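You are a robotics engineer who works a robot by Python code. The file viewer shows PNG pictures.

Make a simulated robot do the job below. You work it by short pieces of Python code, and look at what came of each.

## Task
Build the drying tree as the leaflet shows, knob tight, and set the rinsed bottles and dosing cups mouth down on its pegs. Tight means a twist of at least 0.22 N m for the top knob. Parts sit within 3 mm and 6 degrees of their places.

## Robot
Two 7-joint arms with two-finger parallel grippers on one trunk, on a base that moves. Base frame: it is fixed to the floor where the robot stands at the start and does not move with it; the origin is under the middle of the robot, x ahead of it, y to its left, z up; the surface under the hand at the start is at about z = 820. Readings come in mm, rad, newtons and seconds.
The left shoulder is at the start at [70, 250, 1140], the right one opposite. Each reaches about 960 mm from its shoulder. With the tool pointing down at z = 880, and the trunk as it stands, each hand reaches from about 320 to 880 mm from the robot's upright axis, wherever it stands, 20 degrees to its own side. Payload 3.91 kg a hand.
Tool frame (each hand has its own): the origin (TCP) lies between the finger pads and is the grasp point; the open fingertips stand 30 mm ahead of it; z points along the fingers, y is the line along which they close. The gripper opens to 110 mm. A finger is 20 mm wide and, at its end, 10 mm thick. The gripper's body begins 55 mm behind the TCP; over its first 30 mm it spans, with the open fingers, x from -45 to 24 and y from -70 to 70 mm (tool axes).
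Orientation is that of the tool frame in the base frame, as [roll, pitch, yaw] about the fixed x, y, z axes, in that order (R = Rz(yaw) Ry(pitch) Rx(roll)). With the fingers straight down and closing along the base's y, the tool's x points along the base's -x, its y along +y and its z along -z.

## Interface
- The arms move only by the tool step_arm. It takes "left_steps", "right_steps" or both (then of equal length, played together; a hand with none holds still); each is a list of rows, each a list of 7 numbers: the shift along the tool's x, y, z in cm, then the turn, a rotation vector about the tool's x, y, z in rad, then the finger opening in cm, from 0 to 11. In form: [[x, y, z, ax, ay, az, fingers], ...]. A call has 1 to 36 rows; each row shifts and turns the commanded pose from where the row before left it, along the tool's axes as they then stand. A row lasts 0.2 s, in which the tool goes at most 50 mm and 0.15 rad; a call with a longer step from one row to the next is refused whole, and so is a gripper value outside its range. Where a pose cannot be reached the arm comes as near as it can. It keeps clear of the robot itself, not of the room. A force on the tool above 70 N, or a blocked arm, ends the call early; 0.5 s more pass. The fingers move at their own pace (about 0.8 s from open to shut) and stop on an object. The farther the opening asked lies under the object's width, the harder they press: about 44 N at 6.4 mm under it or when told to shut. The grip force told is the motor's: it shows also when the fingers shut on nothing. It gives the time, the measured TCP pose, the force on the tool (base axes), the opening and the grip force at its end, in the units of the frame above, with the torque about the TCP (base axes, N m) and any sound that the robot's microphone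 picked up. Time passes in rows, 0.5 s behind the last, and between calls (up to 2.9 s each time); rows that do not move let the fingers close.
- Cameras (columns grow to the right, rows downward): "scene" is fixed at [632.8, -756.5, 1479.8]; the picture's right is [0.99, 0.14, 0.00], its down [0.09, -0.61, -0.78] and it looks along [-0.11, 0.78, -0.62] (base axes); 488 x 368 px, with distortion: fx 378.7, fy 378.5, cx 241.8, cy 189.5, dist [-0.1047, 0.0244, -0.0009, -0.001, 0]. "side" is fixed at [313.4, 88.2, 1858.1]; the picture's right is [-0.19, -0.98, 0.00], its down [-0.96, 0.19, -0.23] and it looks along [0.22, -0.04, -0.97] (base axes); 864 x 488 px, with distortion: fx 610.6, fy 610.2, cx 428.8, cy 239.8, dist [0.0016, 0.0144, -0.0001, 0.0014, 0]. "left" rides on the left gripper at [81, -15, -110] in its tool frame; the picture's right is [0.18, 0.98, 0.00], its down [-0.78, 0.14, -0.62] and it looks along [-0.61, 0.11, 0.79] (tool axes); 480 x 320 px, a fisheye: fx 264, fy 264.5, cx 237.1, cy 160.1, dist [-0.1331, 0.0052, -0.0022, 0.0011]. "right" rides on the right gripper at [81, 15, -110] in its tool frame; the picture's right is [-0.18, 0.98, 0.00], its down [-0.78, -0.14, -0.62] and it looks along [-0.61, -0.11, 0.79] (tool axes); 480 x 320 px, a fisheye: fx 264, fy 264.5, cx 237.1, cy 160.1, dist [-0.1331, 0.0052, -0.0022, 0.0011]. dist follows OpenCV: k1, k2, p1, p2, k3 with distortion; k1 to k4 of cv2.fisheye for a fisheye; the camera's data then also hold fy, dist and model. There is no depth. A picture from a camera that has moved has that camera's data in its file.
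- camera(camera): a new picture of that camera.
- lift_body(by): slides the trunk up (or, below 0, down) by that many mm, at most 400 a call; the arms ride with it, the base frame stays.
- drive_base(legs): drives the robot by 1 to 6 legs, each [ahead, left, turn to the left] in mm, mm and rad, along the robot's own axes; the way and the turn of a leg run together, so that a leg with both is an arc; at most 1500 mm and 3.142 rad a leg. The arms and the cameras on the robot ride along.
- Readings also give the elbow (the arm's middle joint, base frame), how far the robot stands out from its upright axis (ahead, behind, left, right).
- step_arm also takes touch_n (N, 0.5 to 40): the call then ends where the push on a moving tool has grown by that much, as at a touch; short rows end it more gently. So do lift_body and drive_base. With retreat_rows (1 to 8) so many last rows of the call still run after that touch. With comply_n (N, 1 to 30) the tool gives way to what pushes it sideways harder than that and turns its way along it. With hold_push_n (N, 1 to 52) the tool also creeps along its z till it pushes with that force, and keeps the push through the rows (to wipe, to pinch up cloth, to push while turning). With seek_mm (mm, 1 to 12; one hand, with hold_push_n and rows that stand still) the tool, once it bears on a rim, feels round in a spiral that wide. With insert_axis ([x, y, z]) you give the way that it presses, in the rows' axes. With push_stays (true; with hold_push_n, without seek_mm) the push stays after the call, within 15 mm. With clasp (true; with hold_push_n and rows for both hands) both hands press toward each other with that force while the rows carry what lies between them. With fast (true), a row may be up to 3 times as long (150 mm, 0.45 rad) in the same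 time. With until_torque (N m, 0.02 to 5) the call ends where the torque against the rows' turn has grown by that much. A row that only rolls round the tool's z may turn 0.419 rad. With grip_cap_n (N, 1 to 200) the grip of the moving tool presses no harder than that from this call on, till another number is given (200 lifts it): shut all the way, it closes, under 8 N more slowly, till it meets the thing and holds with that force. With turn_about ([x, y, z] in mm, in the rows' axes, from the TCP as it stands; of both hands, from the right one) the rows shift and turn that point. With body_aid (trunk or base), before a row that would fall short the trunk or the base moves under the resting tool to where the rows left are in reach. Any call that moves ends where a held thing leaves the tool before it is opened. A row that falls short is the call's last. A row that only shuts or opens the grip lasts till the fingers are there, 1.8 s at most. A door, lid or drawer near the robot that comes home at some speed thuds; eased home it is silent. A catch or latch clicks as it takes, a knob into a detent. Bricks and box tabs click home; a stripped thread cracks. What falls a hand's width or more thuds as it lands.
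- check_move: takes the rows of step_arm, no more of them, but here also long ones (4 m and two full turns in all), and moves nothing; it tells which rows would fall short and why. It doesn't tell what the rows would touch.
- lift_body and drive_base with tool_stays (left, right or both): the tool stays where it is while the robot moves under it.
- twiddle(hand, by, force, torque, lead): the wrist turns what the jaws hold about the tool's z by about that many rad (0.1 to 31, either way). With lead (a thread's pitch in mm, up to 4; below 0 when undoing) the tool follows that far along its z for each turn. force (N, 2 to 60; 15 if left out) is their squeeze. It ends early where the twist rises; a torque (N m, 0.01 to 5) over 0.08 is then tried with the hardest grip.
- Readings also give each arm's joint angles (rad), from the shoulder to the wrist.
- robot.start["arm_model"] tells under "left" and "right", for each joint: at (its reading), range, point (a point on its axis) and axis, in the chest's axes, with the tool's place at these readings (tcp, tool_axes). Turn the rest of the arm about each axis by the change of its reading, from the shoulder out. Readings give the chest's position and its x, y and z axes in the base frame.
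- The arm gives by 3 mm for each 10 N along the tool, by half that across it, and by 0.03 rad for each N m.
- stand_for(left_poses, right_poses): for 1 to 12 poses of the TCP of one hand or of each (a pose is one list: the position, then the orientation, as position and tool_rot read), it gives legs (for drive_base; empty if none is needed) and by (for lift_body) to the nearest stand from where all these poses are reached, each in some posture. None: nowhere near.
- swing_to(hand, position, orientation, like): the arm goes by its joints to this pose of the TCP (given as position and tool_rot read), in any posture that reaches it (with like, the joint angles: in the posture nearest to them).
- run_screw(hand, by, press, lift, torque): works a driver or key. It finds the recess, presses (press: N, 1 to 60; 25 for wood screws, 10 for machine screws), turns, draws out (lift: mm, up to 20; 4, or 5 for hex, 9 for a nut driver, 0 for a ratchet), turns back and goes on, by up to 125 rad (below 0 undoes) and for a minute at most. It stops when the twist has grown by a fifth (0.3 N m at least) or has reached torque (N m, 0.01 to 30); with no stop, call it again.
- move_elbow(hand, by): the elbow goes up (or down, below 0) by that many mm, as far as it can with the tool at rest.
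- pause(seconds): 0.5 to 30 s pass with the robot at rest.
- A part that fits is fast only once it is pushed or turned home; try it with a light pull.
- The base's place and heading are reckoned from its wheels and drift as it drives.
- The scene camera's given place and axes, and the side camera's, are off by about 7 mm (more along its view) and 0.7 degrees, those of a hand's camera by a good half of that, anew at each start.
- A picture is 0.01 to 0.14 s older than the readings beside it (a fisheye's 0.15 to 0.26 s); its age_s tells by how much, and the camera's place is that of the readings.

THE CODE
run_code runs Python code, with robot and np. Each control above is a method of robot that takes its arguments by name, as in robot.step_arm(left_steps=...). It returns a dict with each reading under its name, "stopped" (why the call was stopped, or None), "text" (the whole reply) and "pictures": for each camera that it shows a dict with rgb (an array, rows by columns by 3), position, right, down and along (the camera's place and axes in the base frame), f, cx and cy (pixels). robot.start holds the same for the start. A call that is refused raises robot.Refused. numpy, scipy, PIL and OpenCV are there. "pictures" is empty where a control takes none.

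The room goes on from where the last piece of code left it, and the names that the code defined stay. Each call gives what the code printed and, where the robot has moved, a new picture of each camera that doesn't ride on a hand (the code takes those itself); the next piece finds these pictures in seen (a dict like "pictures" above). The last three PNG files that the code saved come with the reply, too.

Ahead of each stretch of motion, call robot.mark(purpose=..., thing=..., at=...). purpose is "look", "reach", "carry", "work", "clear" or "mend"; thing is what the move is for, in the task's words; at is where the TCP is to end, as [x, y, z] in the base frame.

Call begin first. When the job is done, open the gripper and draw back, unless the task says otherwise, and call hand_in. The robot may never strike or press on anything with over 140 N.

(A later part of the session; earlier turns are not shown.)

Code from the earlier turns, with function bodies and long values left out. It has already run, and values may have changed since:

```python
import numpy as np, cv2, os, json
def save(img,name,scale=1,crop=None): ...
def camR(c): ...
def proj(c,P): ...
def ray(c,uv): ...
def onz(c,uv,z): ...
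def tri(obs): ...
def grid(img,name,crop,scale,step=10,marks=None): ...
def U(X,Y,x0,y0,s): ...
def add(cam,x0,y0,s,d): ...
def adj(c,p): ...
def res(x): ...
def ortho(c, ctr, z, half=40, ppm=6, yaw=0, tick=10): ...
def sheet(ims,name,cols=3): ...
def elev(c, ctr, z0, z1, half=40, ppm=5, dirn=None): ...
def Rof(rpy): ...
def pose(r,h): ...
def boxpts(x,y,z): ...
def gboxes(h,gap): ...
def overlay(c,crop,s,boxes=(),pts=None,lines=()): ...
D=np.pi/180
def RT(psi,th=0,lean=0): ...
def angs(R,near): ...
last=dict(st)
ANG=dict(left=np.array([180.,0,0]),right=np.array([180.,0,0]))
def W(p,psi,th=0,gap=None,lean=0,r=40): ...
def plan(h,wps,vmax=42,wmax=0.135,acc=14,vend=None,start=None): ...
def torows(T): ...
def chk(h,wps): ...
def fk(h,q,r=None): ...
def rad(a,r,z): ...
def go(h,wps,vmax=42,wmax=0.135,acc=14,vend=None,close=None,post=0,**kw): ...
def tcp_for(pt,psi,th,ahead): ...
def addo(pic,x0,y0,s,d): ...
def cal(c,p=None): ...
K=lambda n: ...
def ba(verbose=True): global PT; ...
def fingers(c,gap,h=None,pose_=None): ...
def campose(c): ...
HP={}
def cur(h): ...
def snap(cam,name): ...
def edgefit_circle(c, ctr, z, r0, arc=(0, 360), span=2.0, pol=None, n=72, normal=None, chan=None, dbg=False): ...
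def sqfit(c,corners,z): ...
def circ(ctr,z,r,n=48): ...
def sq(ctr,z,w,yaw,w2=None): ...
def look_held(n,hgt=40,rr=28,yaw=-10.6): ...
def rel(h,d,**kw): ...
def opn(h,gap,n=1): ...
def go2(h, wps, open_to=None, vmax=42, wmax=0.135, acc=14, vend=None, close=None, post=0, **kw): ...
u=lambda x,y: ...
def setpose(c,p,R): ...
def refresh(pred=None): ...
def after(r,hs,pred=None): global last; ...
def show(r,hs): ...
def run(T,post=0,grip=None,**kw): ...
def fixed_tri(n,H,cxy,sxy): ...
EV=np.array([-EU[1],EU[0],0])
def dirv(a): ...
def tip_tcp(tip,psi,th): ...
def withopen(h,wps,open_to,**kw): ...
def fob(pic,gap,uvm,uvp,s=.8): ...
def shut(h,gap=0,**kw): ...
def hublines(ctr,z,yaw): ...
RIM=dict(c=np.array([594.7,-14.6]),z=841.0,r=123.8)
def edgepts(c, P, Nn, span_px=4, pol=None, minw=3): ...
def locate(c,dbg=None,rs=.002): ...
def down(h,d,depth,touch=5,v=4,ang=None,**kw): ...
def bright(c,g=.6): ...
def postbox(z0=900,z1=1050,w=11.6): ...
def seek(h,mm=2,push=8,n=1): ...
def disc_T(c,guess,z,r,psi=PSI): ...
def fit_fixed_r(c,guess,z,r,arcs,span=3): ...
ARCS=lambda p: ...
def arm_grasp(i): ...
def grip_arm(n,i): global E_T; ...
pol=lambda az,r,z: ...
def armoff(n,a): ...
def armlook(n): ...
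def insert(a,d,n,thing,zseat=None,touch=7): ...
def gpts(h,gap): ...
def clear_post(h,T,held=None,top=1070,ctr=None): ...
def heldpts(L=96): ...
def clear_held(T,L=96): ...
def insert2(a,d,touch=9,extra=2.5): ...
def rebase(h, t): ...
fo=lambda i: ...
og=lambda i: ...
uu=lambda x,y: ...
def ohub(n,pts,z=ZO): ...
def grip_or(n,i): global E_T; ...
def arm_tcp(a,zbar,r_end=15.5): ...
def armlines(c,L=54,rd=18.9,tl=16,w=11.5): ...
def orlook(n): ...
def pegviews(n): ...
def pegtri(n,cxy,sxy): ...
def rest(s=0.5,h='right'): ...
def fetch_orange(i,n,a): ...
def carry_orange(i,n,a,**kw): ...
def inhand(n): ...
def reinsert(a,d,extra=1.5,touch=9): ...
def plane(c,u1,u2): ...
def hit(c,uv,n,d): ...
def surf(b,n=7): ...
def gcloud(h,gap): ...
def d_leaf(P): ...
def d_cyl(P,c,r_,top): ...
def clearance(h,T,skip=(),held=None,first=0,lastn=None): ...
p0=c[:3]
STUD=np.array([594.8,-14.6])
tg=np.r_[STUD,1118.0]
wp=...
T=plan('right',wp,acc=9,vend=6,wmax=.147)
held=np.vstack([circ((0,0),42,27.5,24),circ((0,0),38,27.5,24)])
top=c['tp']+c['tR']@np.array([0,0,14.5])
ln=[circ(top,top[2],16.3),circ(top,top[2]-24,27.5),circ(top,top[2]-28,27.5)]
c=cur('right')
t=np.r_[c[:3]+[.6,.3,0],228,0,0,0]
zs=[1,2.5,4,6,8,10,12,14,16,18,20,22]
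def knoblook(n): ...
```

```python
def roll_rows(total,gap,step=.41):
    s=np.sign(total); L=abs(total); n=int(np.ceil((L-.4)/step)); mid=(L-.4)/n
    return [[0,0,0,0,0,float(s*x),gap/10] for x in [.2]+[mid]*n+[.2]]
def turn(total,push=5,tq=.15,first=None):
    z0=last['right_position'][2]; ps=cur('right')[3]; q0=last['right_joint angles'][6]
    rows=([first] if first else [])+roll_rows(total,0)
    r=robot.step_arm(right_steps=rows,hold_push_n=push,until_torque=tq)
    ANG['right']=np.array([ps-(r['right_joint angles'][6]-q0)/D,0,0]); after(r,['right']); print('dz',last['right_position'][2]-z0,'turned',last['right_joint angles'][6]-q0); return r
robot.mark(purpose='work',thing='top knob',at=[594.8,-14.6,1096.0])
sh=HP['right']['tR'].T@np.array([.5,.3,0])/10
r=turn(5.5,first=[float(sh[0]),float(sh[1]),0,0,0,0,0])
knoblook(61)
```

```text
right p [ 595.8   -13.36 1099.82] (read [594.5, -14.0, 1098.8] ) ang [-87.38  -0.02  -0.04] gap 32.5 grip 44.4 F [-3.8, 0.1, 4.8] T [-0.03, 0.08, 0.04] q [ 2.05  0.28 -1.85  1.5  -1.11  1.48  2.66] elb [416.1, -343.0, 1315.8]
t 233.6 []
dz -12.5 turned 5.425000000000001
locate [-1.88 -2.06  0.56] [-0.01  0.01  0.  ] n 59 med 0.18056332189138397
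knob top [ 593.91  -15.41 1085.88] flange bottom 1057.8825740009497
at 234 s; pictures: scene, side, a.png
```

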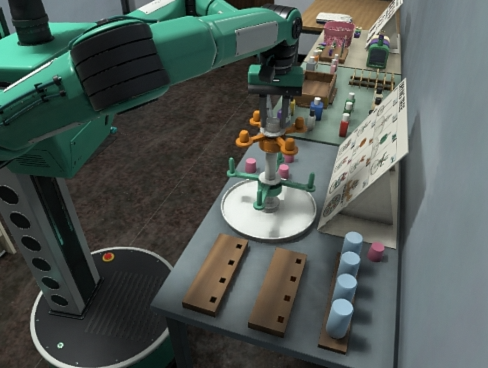

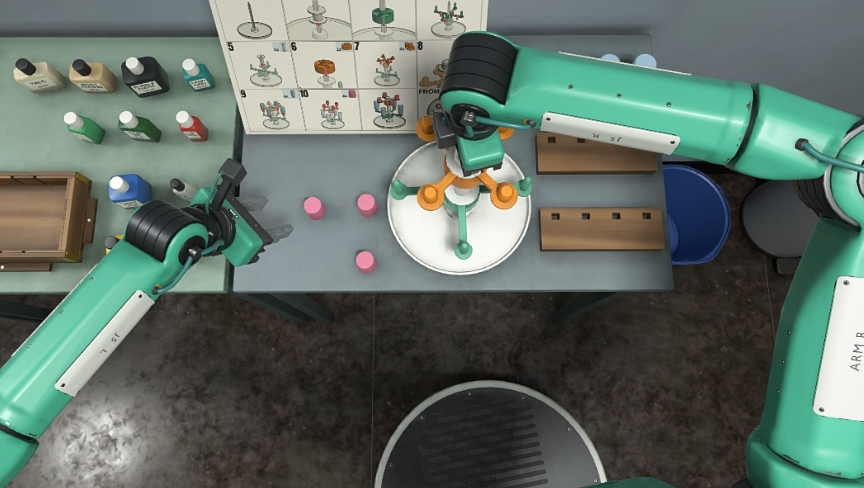

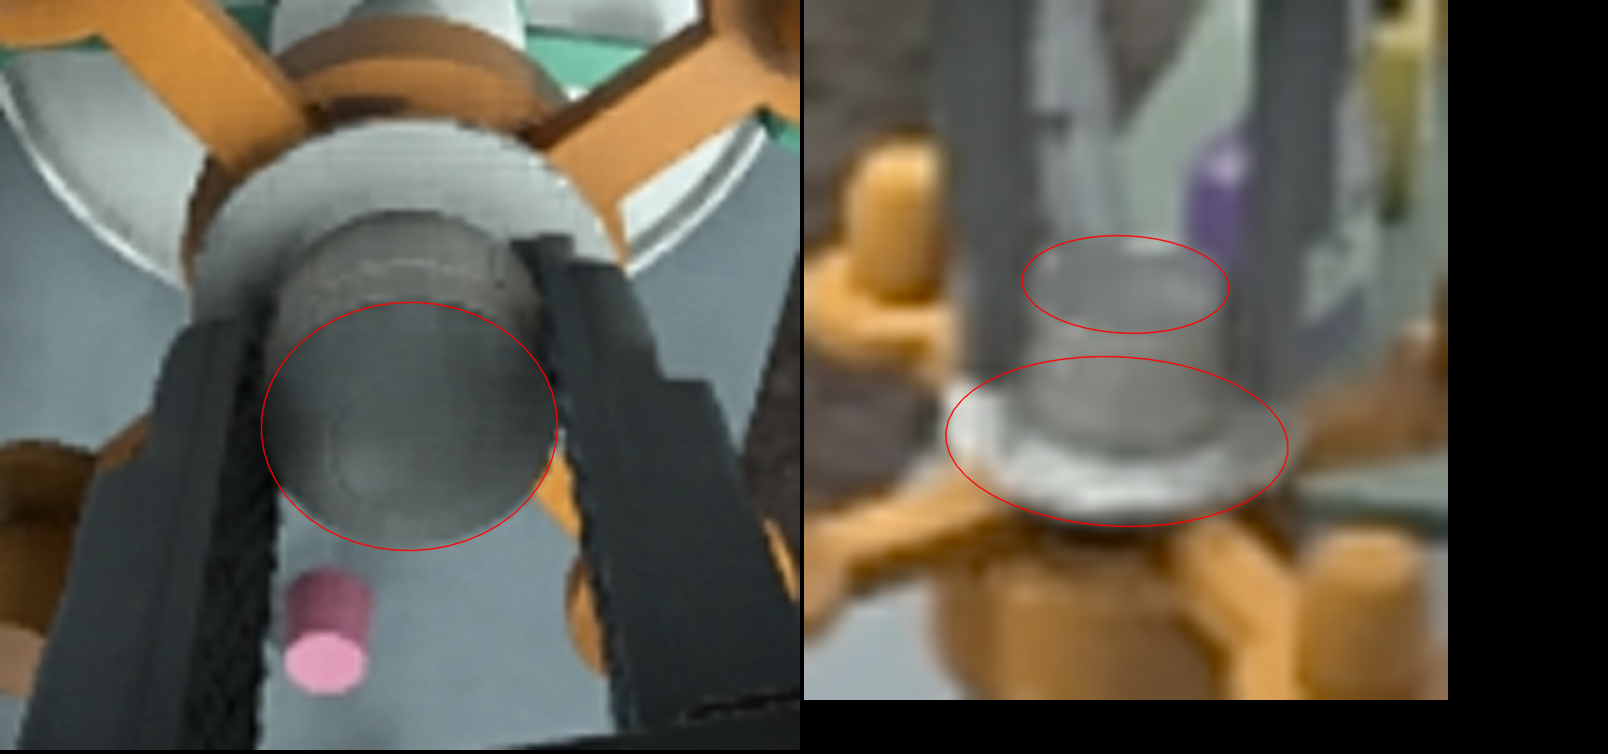

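```python
def regrip(back,shift=(0,0,0)):
    ps=cur('right')[3]; q0=last['right_joint angles'][6]; sh=HP['right']['tR'].T@np.array(shift,float)/10
    rows=[[*map(float,sh),0,0,0,4.2]]+roll_rows(-back,42)+[[0,0,0,0,0,0,0]]
    r=robot.step_arm(right_steps=rows); ANG['right']=np.array([ps+back/D,0,0]); after(r,['right']); return r
regrip(5.2,(-.4,0,1))
print(last['right_finger_gap'])
assert 30<last['right_finger_gap']<35
snap('scene','C62')
r=turn(5.0,push=4,tq=.12)
knoblook(63)
```

```text
right p [ 595.49  -14.55 1098.72] (read [593.4, -14.6, 1098.1] ) ang [210.97  -0.27  -0.22] gap 32.3 grip 44.0 F [-1.1, 1.5, -1.3] T [-0.01, -0.01, -0.03] q [ 1.75  0.31 -1.42  1.51 -1.42  1.77 -2.45] elb [451.7, -349.6, 1213.0]
t 237.4 []
32.3
right p [ 595.56  -13.52 1098.15] (read [596.0, -15.7, 1095.9] ) ang [-75.44  -0.09   0.08] gap 32.3 grip 43.9 F [1.4, 0.2, 5.2] T [-0.03, -0.01, 0.07] q [ 1.95  0.3  -1.71  1.51 -1.22  1.57  2.5 ] elb [432.9, -352.3, 1279.7]
t 240.9 []
dz -2.199999999999818 turned 4.948
locate [-1.4  -2.69 -0.37] [-0.02  0.01  0.  ] n 60 med 0.16988361209258307
knob top [ 594.17  -16.18 1083.28] flange bottom 1055.2828208811482
at 241 s; pictures: scene, side, a.png
```

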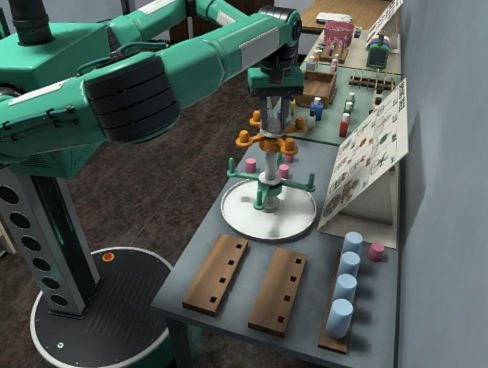

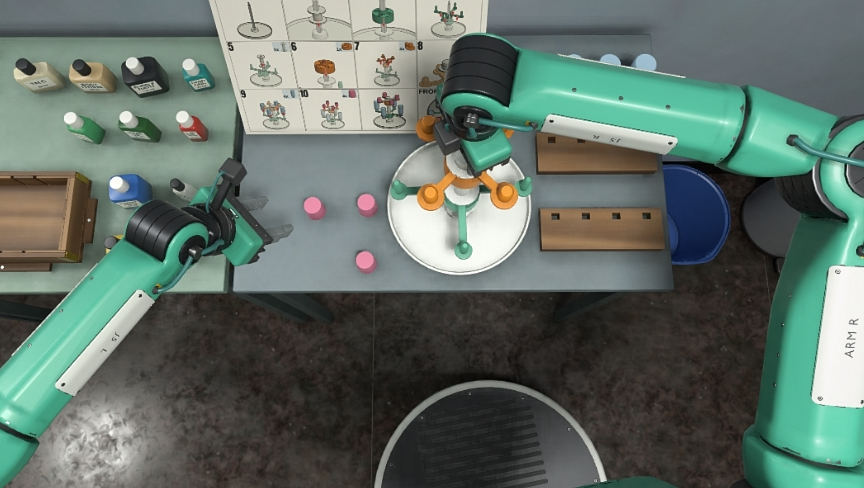

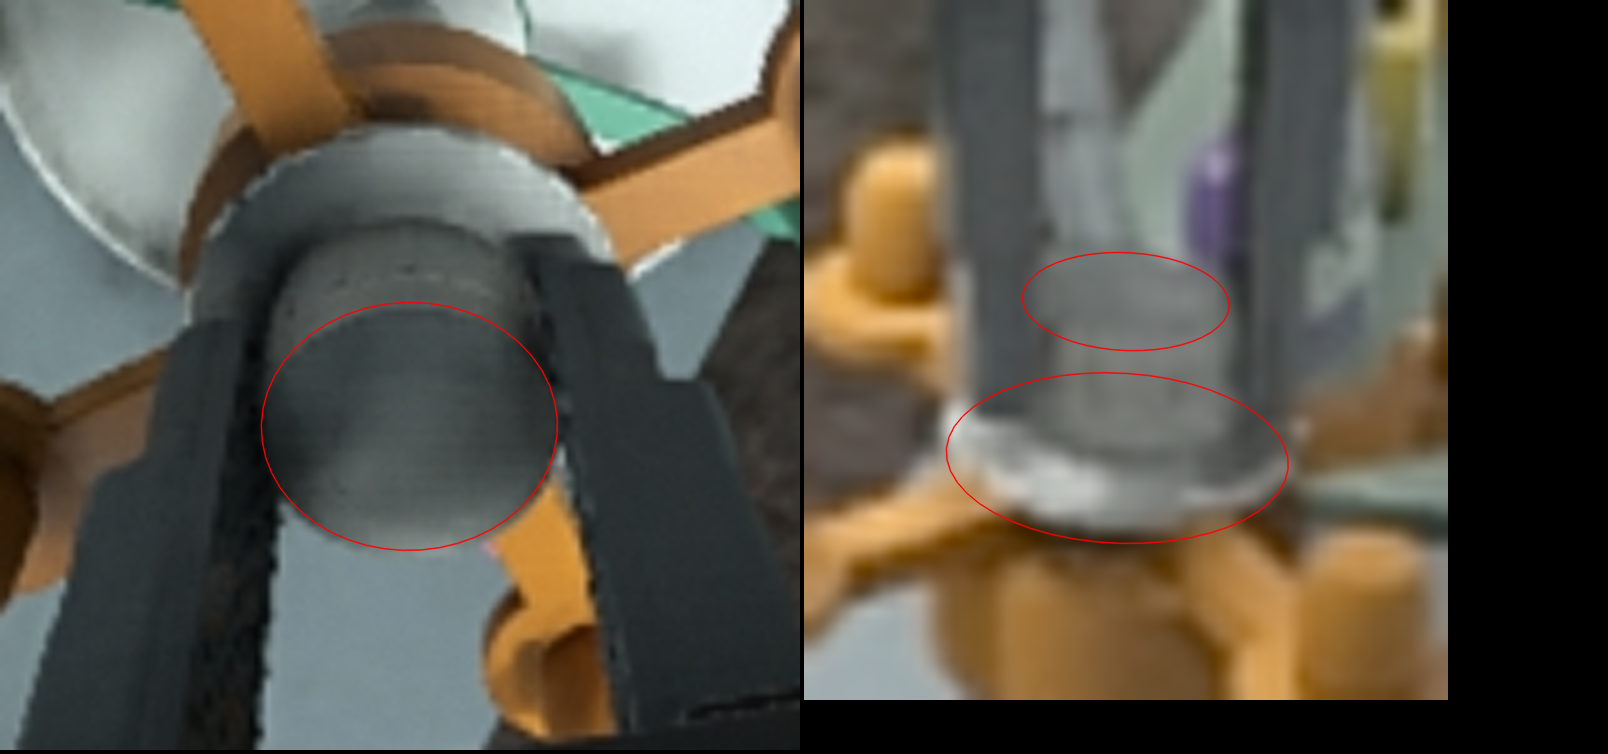

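```python
regrip(5.0,(0,.3,1))
assert 30<last['right_finger_gap']<35
r=turn(4.9,push=4,tq=.12)
knoblook(64)
print(edgefit_circle(K('S64'),RIM['c'],841,123.8,span=4,pol=-1,n=120))
```

```text
right p [ 594.95  -14.8  1095.79] (read [594.4, -14.5, 1095.8] ) ang [210.88  -0.06   0.03] gap 32.3 grip 44.0 F [-1.0, 0.0, 0.1] T [0.02, -0.01, 0.01] q [ 1.76  0.31 -1.45  1.51 -1.41  1.76 -2.45] elb [449.8, -351.7, 1212.8]
t 244.8 []
right p [ 595.99  -15.04 1094.83] (read [593.7, -16.2, 1093.9] ) ang [-70.15  -0.     0.11] gap 32.3 grip 44.2 F [4.9, -1.2, 3.5] T [0.03, 0.0, 0.08] q [ 1.96  0.3  -1.73  1.52 -1.21  1.55  2.4 ] elb [425.1, -354.6, 1288.3]
t 248.3 []
dz -1.8999999999998636 turned 4.849
locate [-1.31 -1.27  0.63] [-0.01  0.    0.  ] n 62 med 0.15452387023713393
knob top [ 594.71  -16.3  1080.96] flange bottom 1052.9605981336676
(array([594.61, -14.56]), np.float64(123.72157385371061), np.float64(0.15443116372969712), np.int64(96))
at 248 s; pictures: scene, side, a.png
```

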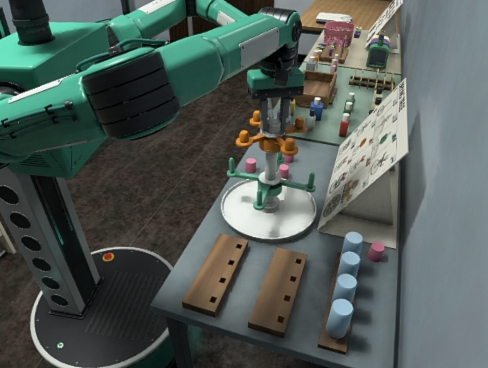

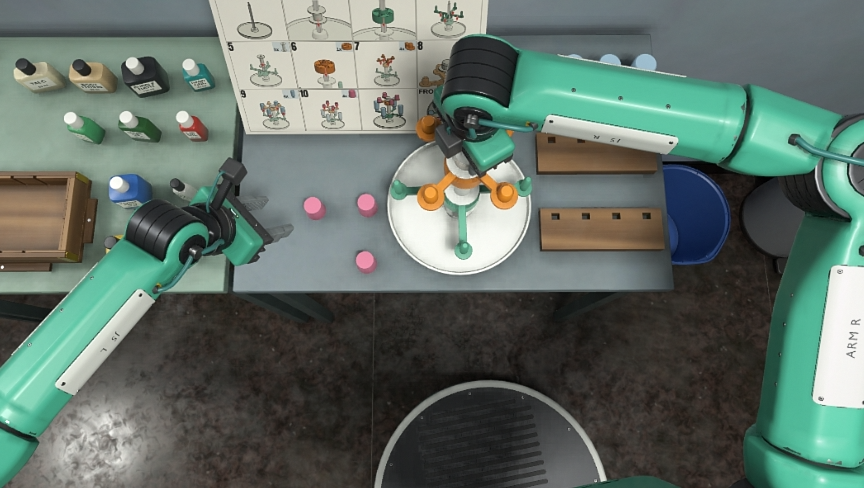

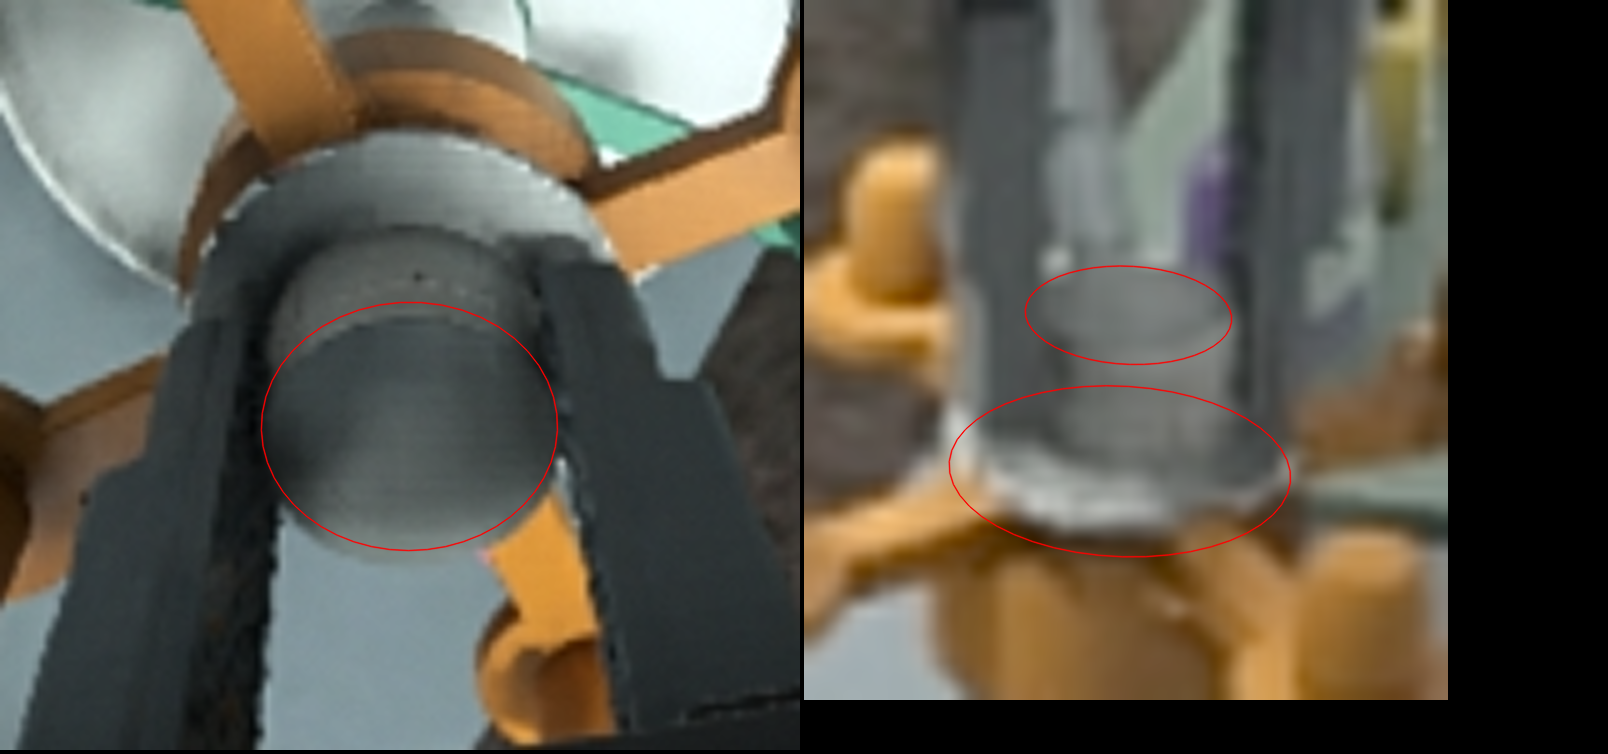

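```python
regrip(4.9,(.3,.2,2))
assert 30<last['right_finger_gap']<35
r=turn(4.9,push=4,tq=.14)
knoblook(65)
sheet([overlay(bright(K('C%d'%n),.7),(255,118,290,148),14,lines=[circ(STUD,1053.8,27.5)]) for n in (61,63,64,65)],'b.png',4)
```

```text
right p [ 595.15  -14.24 1096.31] (read [594.5, -13.8, 1094.9] ) ang [211.02  -0.13   0.09] gap 32.4 grip 43.8 F [-0.1, -2.0, -0.4] T [0.01, -0.05, 0.02] q [ 1.72  0.3  -1.4   1.51 -1.44  1.79 -2.44] elb [453.5, -350.6, 1201.3]
t 252.0 []
right p [ 595.51  -13.49 1095.11] (read [593.8, -13.7, 1092.9] ) ang [-69.74  -0.08  -0.03] gap 32.4 grip 43.8 F [1.6, -2.3, 4.2] T [0.05, -0.03, 0.02] q [ 1.9   0.31 -1.64  1.51 -1.27  1.61  2.42] elb [437.2, -354.0, 1264.5]
t 255.3 []
dz -2.0 turned 4.859
locate [-0.48 -2.48 -0.71] [-0.02  0.01  0.  ] n 90 med 0.17746816306611957
knob top [ 595.02  -15.95 1079.9 ] flange bottom 1051.8953593986068
at 255 s; pictures: scene, side, a.png, b.png
```

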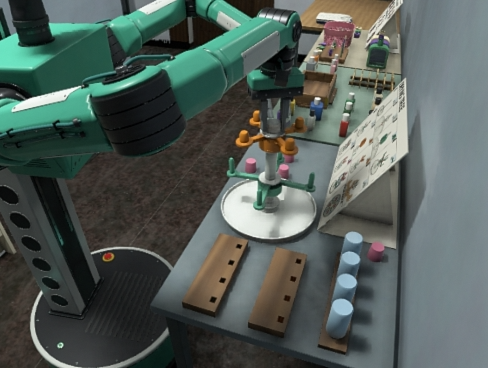

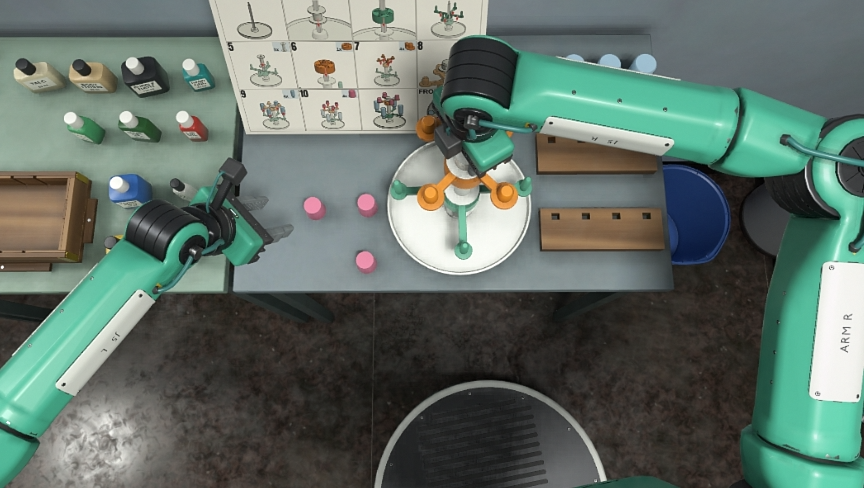

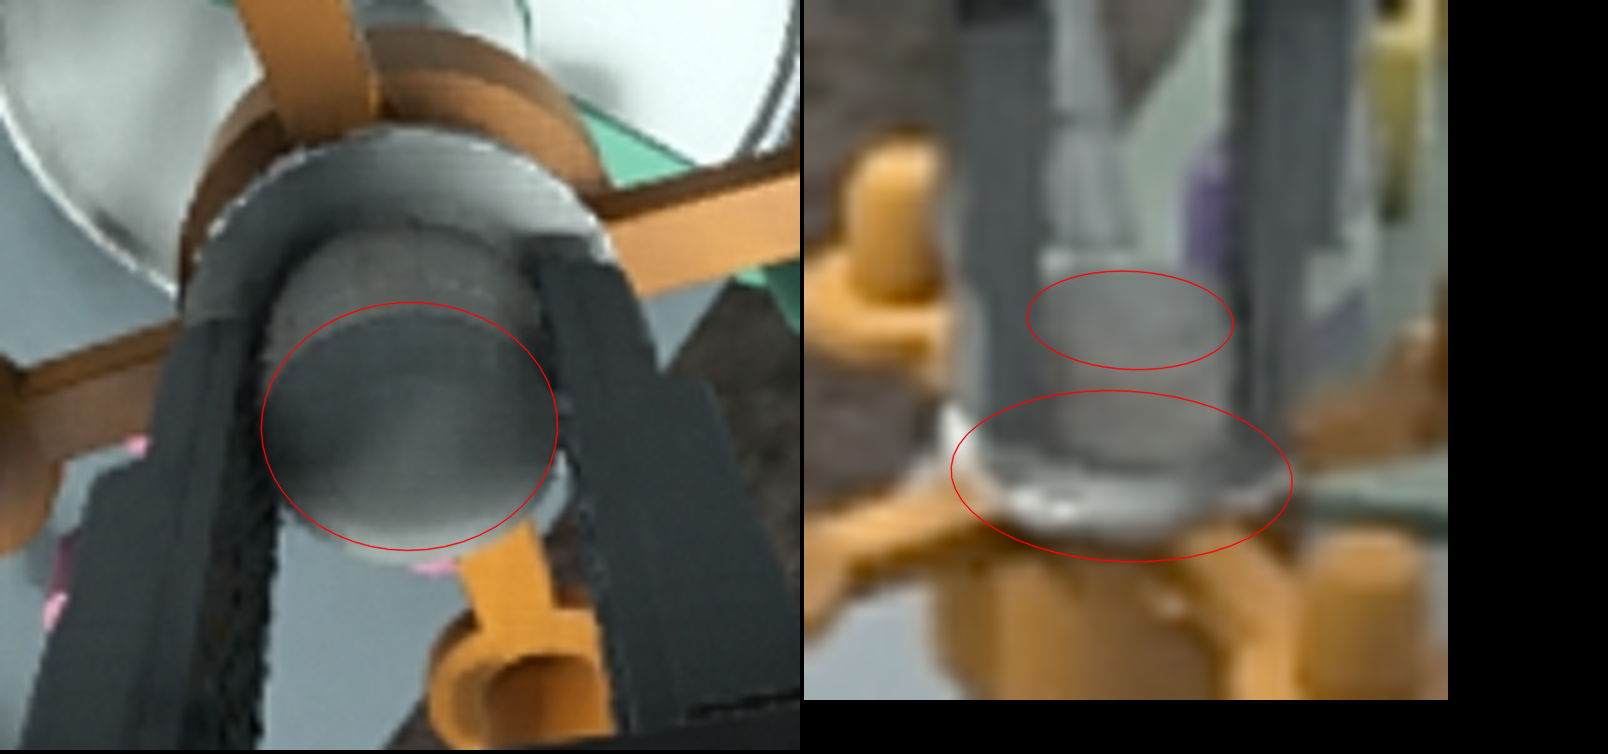

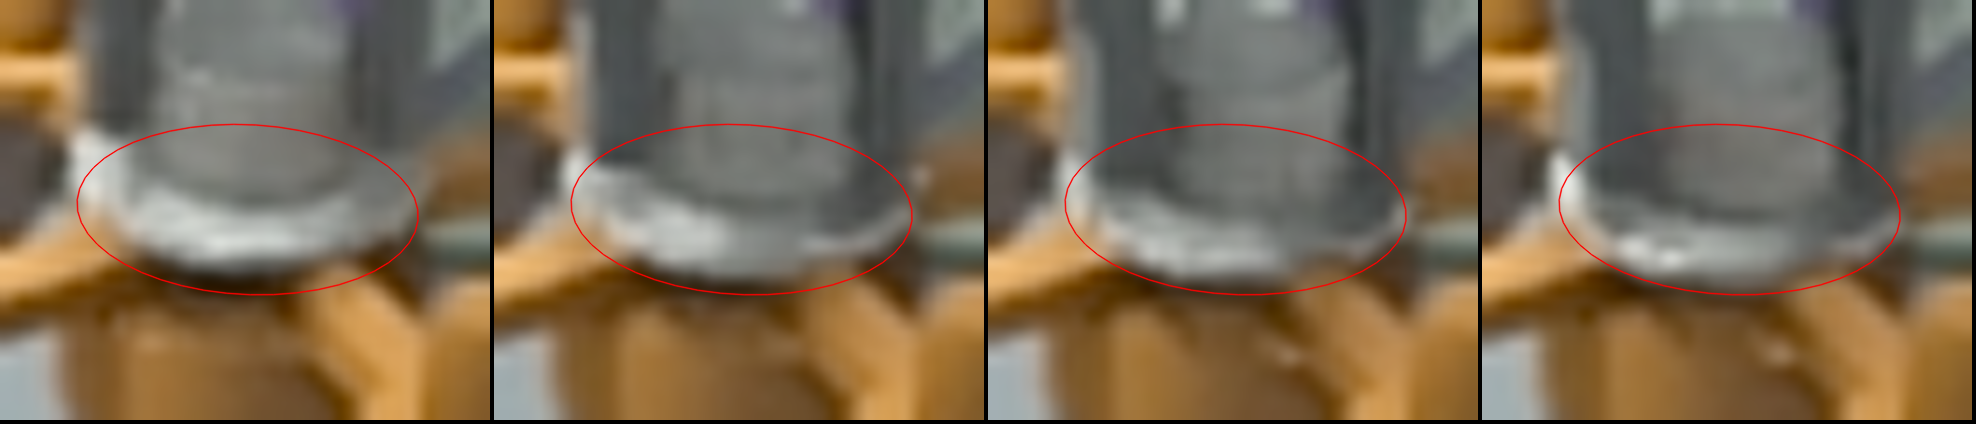

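```python
print(cur('right'),cur('left'))
print(last['text'] if isinstance(last,dict) and 'text' in last else last)
```

```text
[ 595.51  -13.49 1095.11  -69.74   -0.08   -0.03    0.  ] [590.03 289.57 974.9  301.97  29.99   0.17  50.  ]
clock: 255.3
left_position: [590.1, 289.5, 974.5]
left_tool_rot: [-3.137, -0.526, -1.013]
left_contact_force: [-0.8, 0.1, 0.3]
left_torque: [0.01, 0.0, 0.0]
left_finger_gap: 49.6
left_gripper_force: 0.1
left_joint angles: [2.009, 1.1, -2.115, 1.906, -1.264, 0.862, -0.351]
left_elbow: [251.1, 599.4, 1211.5]
right_position: [593.8, -13.7, 1092.9]
right_tool_rot: [-3.14, -0.001, -1.216]
right_contact_force: [1.6, -2.3, 4.2]
right_torque: [0.05, -0.03, 0.02]
right_finger_gap: 32.4
right_gripper_force: 43.8
right_joint angles: [1.899, 0.309, -1.644, 1.511, -1.267, 1.614, 2.416]
right_elbow: [437.2, -354.0, 1264.5]
right joints allow a turn about the tool's z of: [1.047, -5.411]
trunk travel left (down, up): [-577.0, 363.0]
robot x, y, heading: [2.5, -0.1, 0.004]
stands out: [655.0, 290.0, 683.0, 422.0]
chest position: [4.0, 1.1, 1139.9]
chest axes: [[1.0, -0.0001, -0.0039], [0.0001, 1.0, -0.001], [0.0039, 0.001, 1.0]]
at 255 s; pictures: none, as the robot has not moved
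```

```python
robot.mark(purpose='work',thing='knob',at=[595,-14,1094])
r=regrip(4.9,(0,0,2))
r=turn(4.9,push=4,tq=.14)
print(r['text'])
```

```text
right p [ 594.91  -13.51 1094.73] (read [593.5, -13.5, 1092.5] ) ang [211.16  -0.37   0.03] gap 32.9 grip 43.7 F [-1.0, 0.1, -0.8] T [0.09, 0.0, 0.01] q [ 1.73  0.3  -1.41  1.52 -1.44  1.78 -2.45] elb [451.5, -352.8, 1203.4]
t 259.2 []
right p [ 595.02  -14.33 1093.41] (read [594.9, -13.1, 1091.7] ) ang [-70.09  -0.22   0.02] gap 32.9 grip 44.1 F [-1.7, 1.2, 4.3] T [0.03, -0.02, 0.05] q [ 1.9   0.31 -1.65  1.51 -1.26  1.61  2.42] elb [436.3, -353.7, 1263.9]
t 262.7 []
dz -0.7999999999999545 turned 4.864
clock: 262.7
left_position: [589.8, 289.8, 974.6]
left_tool_rot: [-3.137, -0.526, -1.013]
left_contact_force: [-0.9, -0.7, -0.2]
left_torque: [0.03, 0.04, 0.01]
left_finger_gap: 49.6
left_gripper_force: 0.0
left_joint angles: [2.005, 1.1, -2.117, 1.904, -1.265, 0.86, -0.351]
left_elbow: [253.3, 600.9, 1214.9]
right_position: [594.9, -13.1, 1091.7]
right_tool_rot: [-3.14, 0.002, -1.221]
right_contact_force: [-1.7, 1.2, 4.3]
right_torque: [0.03, -0.02, 0.05]
right_finger_gap: 32.9
right_gripper_force: 44.1
right_joint angles: [1.897, 0.311, -1.651, 1.513, -1.265, 1.606, 2.417]
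right_elbow: [436.3, -353.7, 1263.9]
right joints allow a turn about the tool's z of: [1.047, -5.411]
trunk travel left (down, up): [-575.0, 365.0]
robot x, y, heading: [2.5, -0.1, 0.004]
stands out: [655.0, 290.0, 683.0, 422.0]
chest position: [4.0, 0.7, 1140.4]
chest axes: [[1.0, 0.0, -0.0034], [0.0, 1.0, -0.0013], [0.0034, 0.0013, 1.0]]
at 263 s; pictures: scene, side
```

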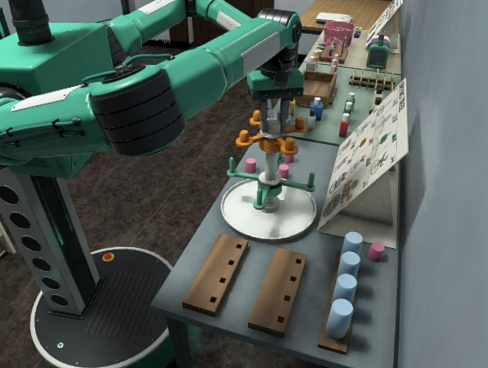

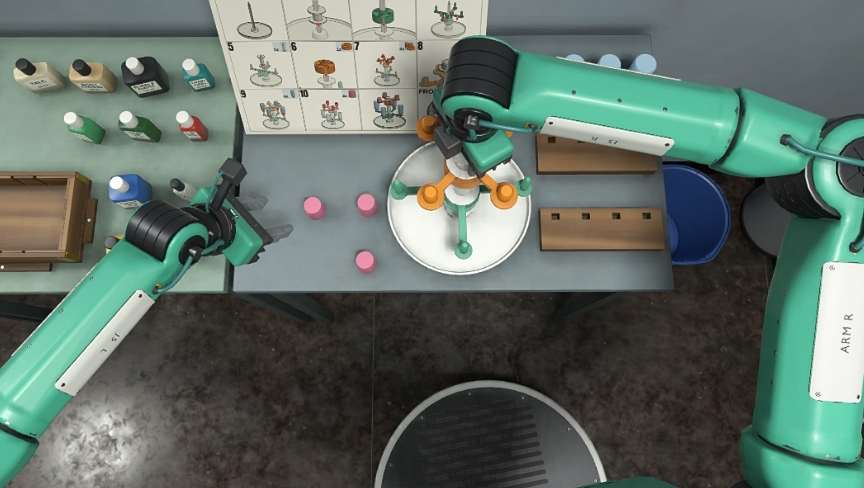

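```python
robot.mark(purpose='work',thing='knob',at=[595,-14,1093])
r=regrip(4.9,(0,0,1.5))
r=turn(4.9,push=4,tq=.14)
print(r['stopped'])
```

```text
right p [ 595.3   -13.84 1091.47] (read [594.1, -14.3, 1089.8] ) ang [210.77  -0.03   0.08] gap 32.4 grip 43.9 F [-2.0, 0.2, 1.0] T [0.08, 0.0, 0.04] q [ 1.74  0.3  -1.44  1.52 -1.42  1.76 -2.44] elb [452.9, -351.5, 1207.8]
t 266.6 []
right p [ 593.72  -14.15 1091.28] (read [594.3, -14.6, 1090.2] ) ang [52.23 -0.1   0.13] gap 32.4 grip 43.7 F [-1.5, -0.3, 0.3] T [0.06, 0.01, -0.08] q [ 1.82  0.31 -1.55  1.51 -1.34  1.68  0.31] elb [443.2, -353.3, 1239.0]
t 269.2 ['stopped in row 8 (right hand): the torque grew by the amount asked; the commanded pose is now the measured one']
dz 0.40000000000009095 turned 2.75
stopped in row 8 (right hand): the torque grew by the amount asked; the commanded pose is now the measured one
at 269 s; pictures: scene, side
```

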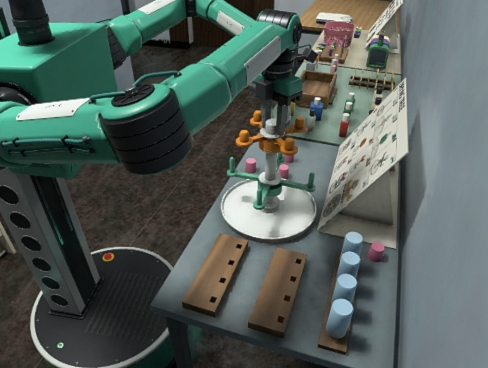

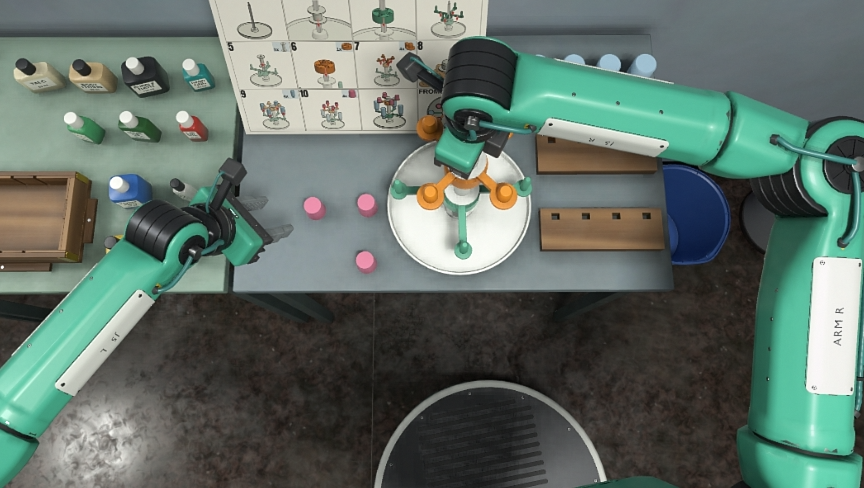

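```python
robot.mark(purpose='work',thing='knob',at=[595,-14,1091])
def tighten(n,step,tq,push=12,still=2):
    ps=cur('right')[3]; q0=last['right_joint angles'][6]
    r=robot.step_arm(right_steps=[[0,0,0,0,0,step,0]]*n+[[0,0,0,0,0,0,0]]*still,hold_push_n=push,until_torque=tq)
    ANG['right']=np.array([ps-(r['right_joint angles'][6]-q0)/D,0,0]); after(r,['right']); print('turned',last['right_joint angles'][6]-q0); return r
r=tighten(8,.03,.42)
print(r['text'])
```

```text
right p [ 595.2   -14.69 1091.36] (read [594.3, -14.6, 1090.1] ) ang [38.97 -0.04  0.03] gap 32.4 grip 44.3 F [2.9, 0.4, 13.7] T [-0.07, 0.1, 0.16] q [ 1.83  0.31 -1.56  1.51 -1.33  1.67  0.53] elb [444.9, -355.2, 1242.1]
t 271.7 []
turned 0.22500000000000003
clock: 271.7
left_position: [589.8, 289.8, 974.6]
left_tool_rot: [-3.137, -0.526, -1.013]
left_contact_force: [0.7, -0.3, -0.5]
left_mean force: [0.02, -0.11, -0.23]
left_torque: [-0.02, -0.01, -0.01]
left_finger_gap: 49.6
left_gripper_force: 0.0
left_joint angles: [2.005, 1.1, -2.117, 1.904, -1.265, 0.86, -0.351]
left_elbow: [253.3, 600.9, 1214.9]
right_position: [594.3, -14.6, 1090.1]
right_tool_rot: [-3.139, -0.003, 0.682]
right_contact_force: [2.9, 0.4, 13.7]
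right_mean force: [1.96, -0.16, 12.32]
right_torque: [-0.07, 0.1, 0.16]
right_finger_gap: 32.4
right_gripper_force: 44.3
right_joint angles: [1.829, 0.312, -1.562, 1.513, -1.332, 1.667, 0.532]
right_elbow: [444.9, -355.2, 1242.1]
right joints allow a turn about the tool's z of: [2.967, -3.491]
trunk travel left (down, up): [-576.0, 364.0]
robot x, y, heading: [2.5, -0.1, 0.004]
stands out: [692.0, 290.0, 683.0, 420.0]
chest position: [3.2, 0.9, 1140.1]
chest axes: [[1.0, 0.0, -0.0033], [0.0, 1.0, -0.0013], [0.0033, 0.0013, 1.0]]
at 272 s; pictures: scene, side
```

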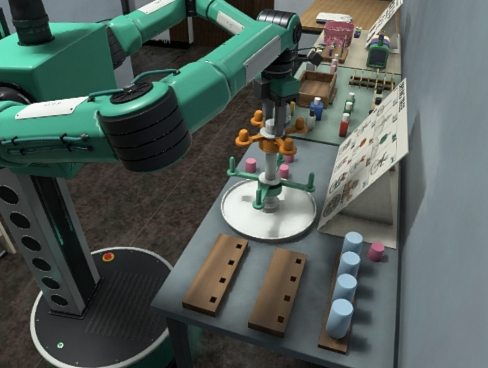

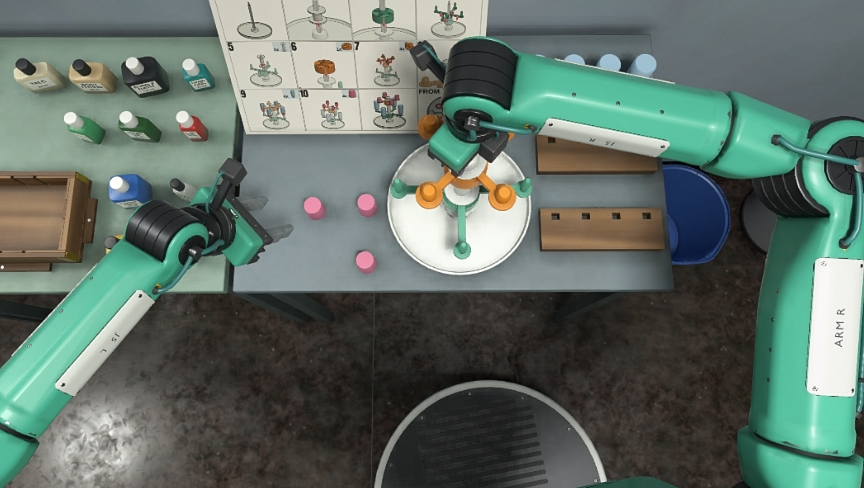

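```python
snap('side','S66'); snap('scene','C66'); snap('right','R66'); snap('left','L66')
sheet([overlay(K('S65'),(380,120,545,285),5),overlay(K('S66'),(380,120,545,285),5),overlay(K('C65'),(210,100,330,250),6),overlay(K('C66'),(210,100,330,250),6)],'a.png',2)
sheet([overlay(K('R66'),(0,0,480,320),2),overlay(K('L66'),(0,0,480,320),2)],'b.png',2)
```

```text
at 272 s; pictures: a.png, b.png
```

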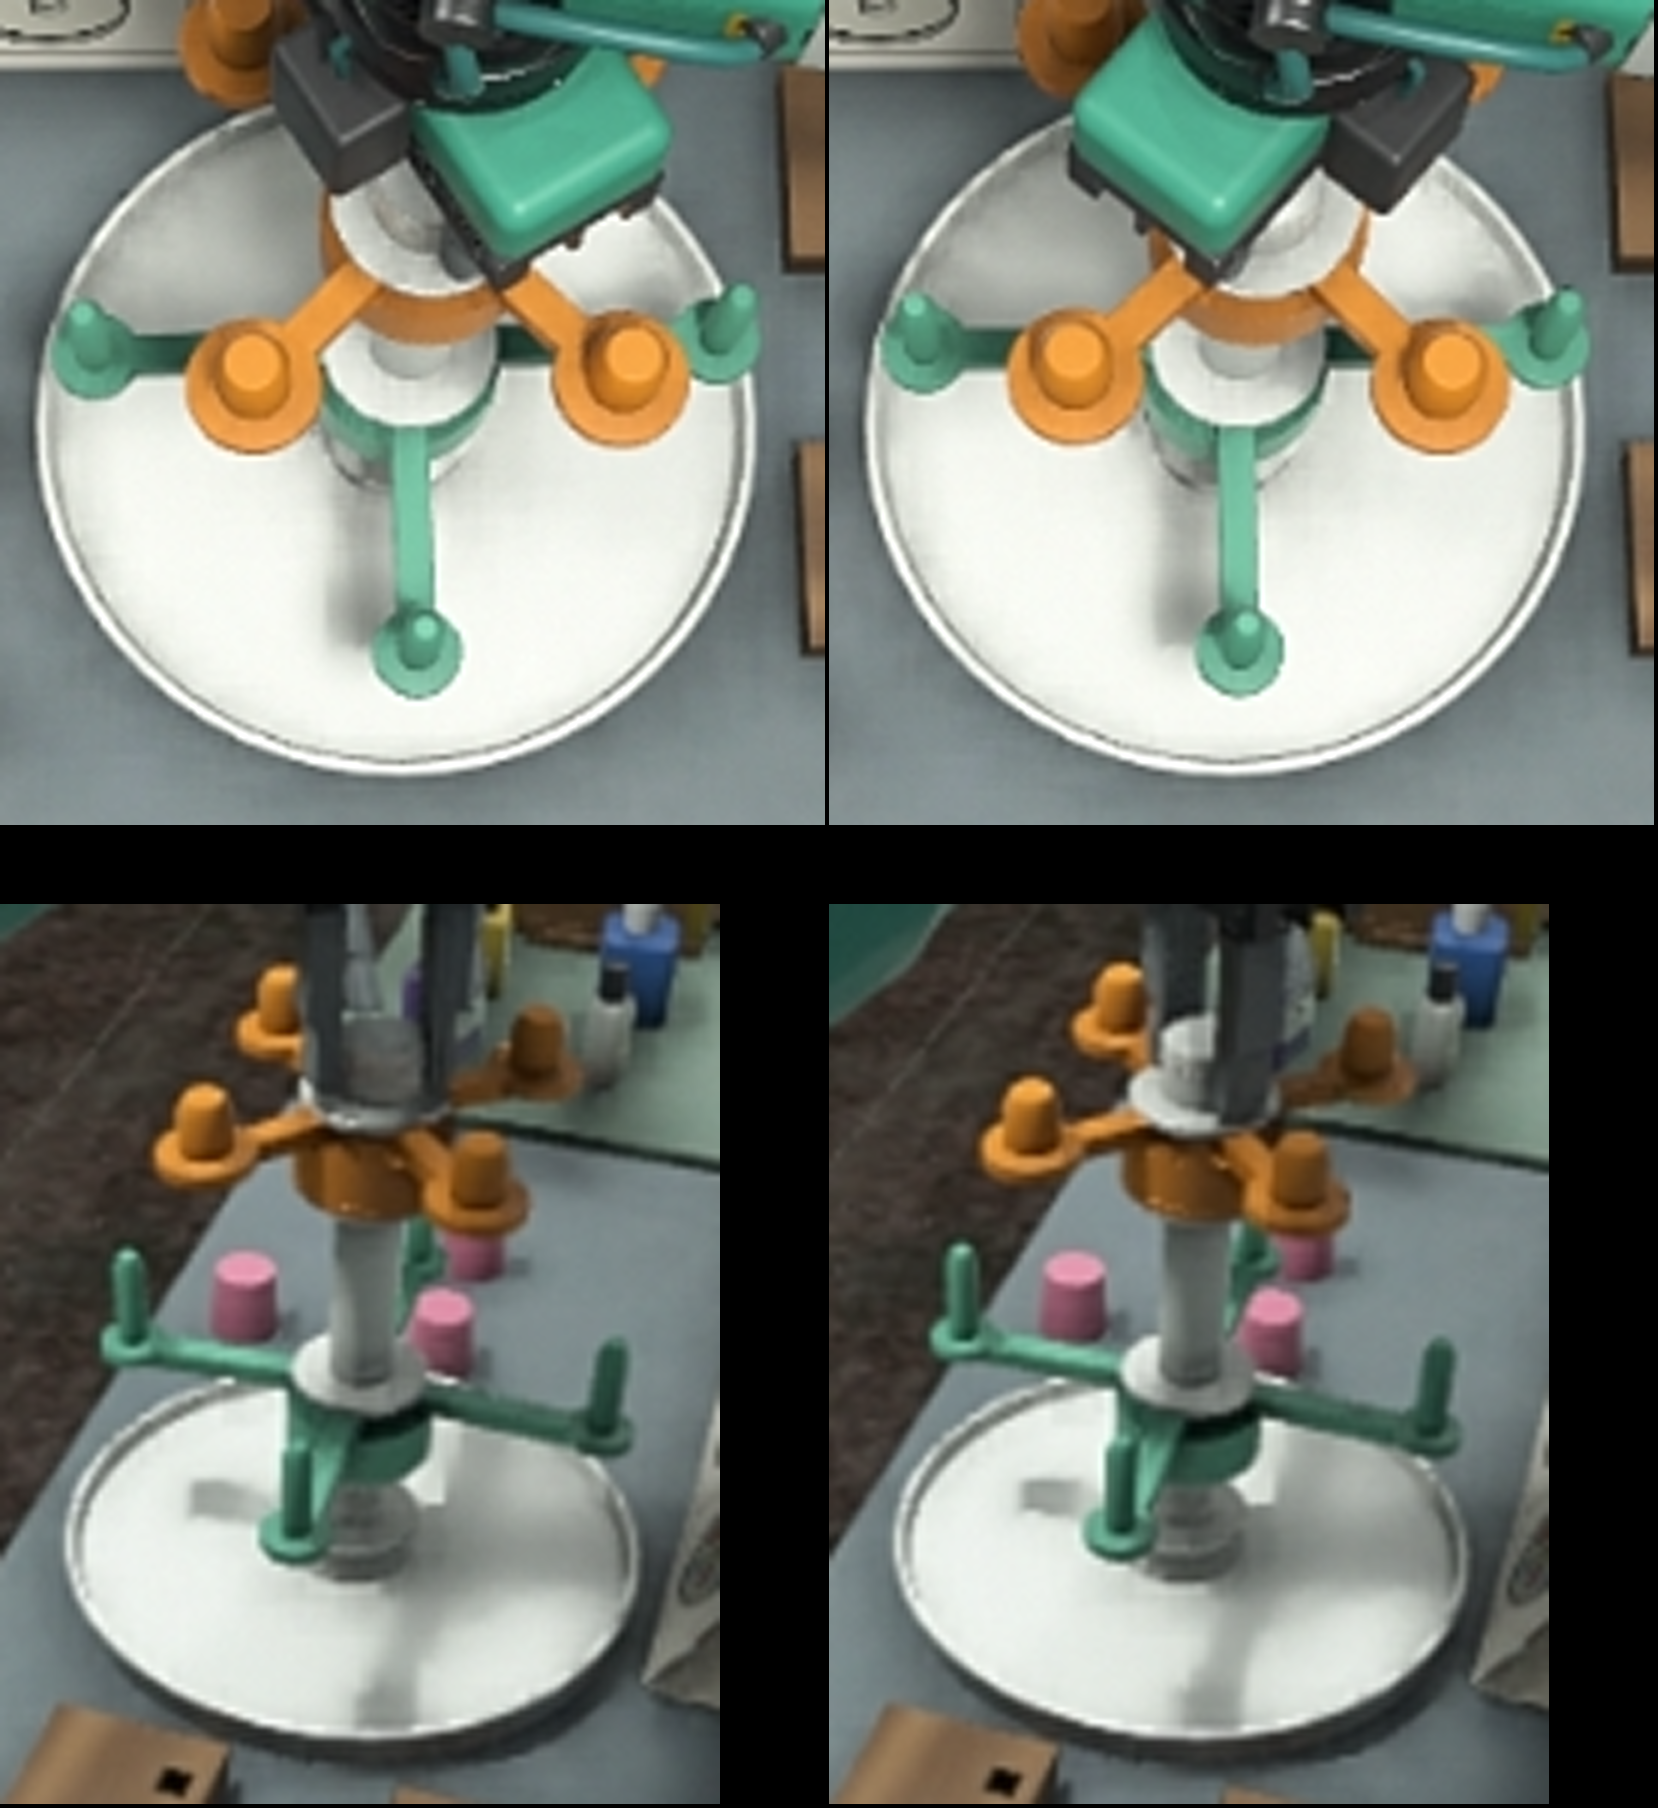

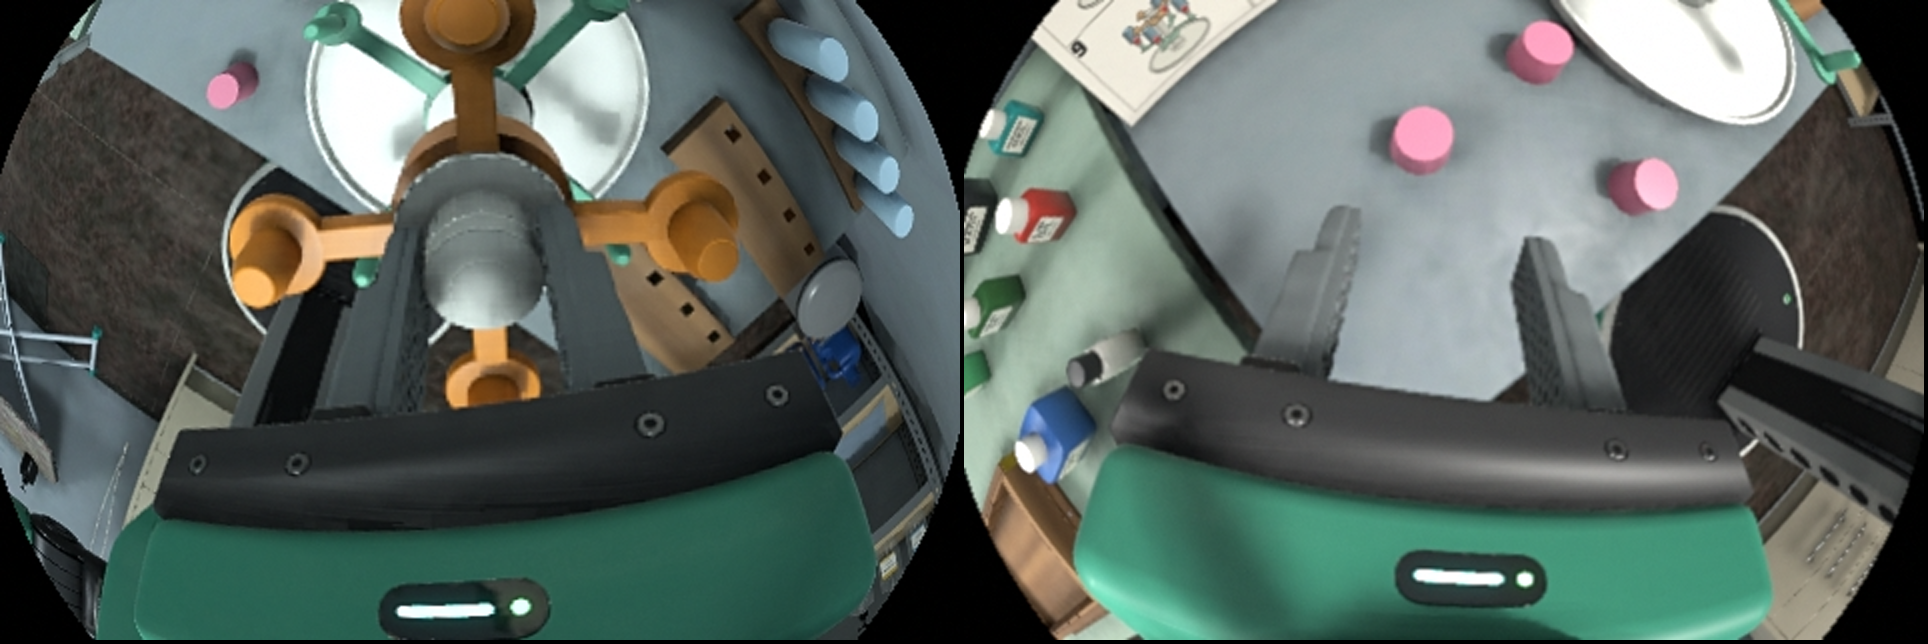

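```python
robot.mark(purpose='work',thing='knob',at=[595,-14,1091])
r=tighten(8,.03,.19,push=14)
print(r['stopped'],r.get('right_mean force'))
```

```text
right p [ 594.79  -13.59 1090.51] (read [594.3, -14.8, 1090.1] ) ang [25.33  0.22  0.07] gap 32.4 grip 44.3 F [3.0, -1.2, 14.5] T [-0.1, 0.09, 0.13] q [ 1.84  0.31 -1.58  1.52 -1.32  1.66  0.77] elb [443.5, -355.3, 1244.9]
t 275.9 []
turned 0.238
None [2.57, -0.24, 14.3]
at 276 s; pictures: scene, side
```

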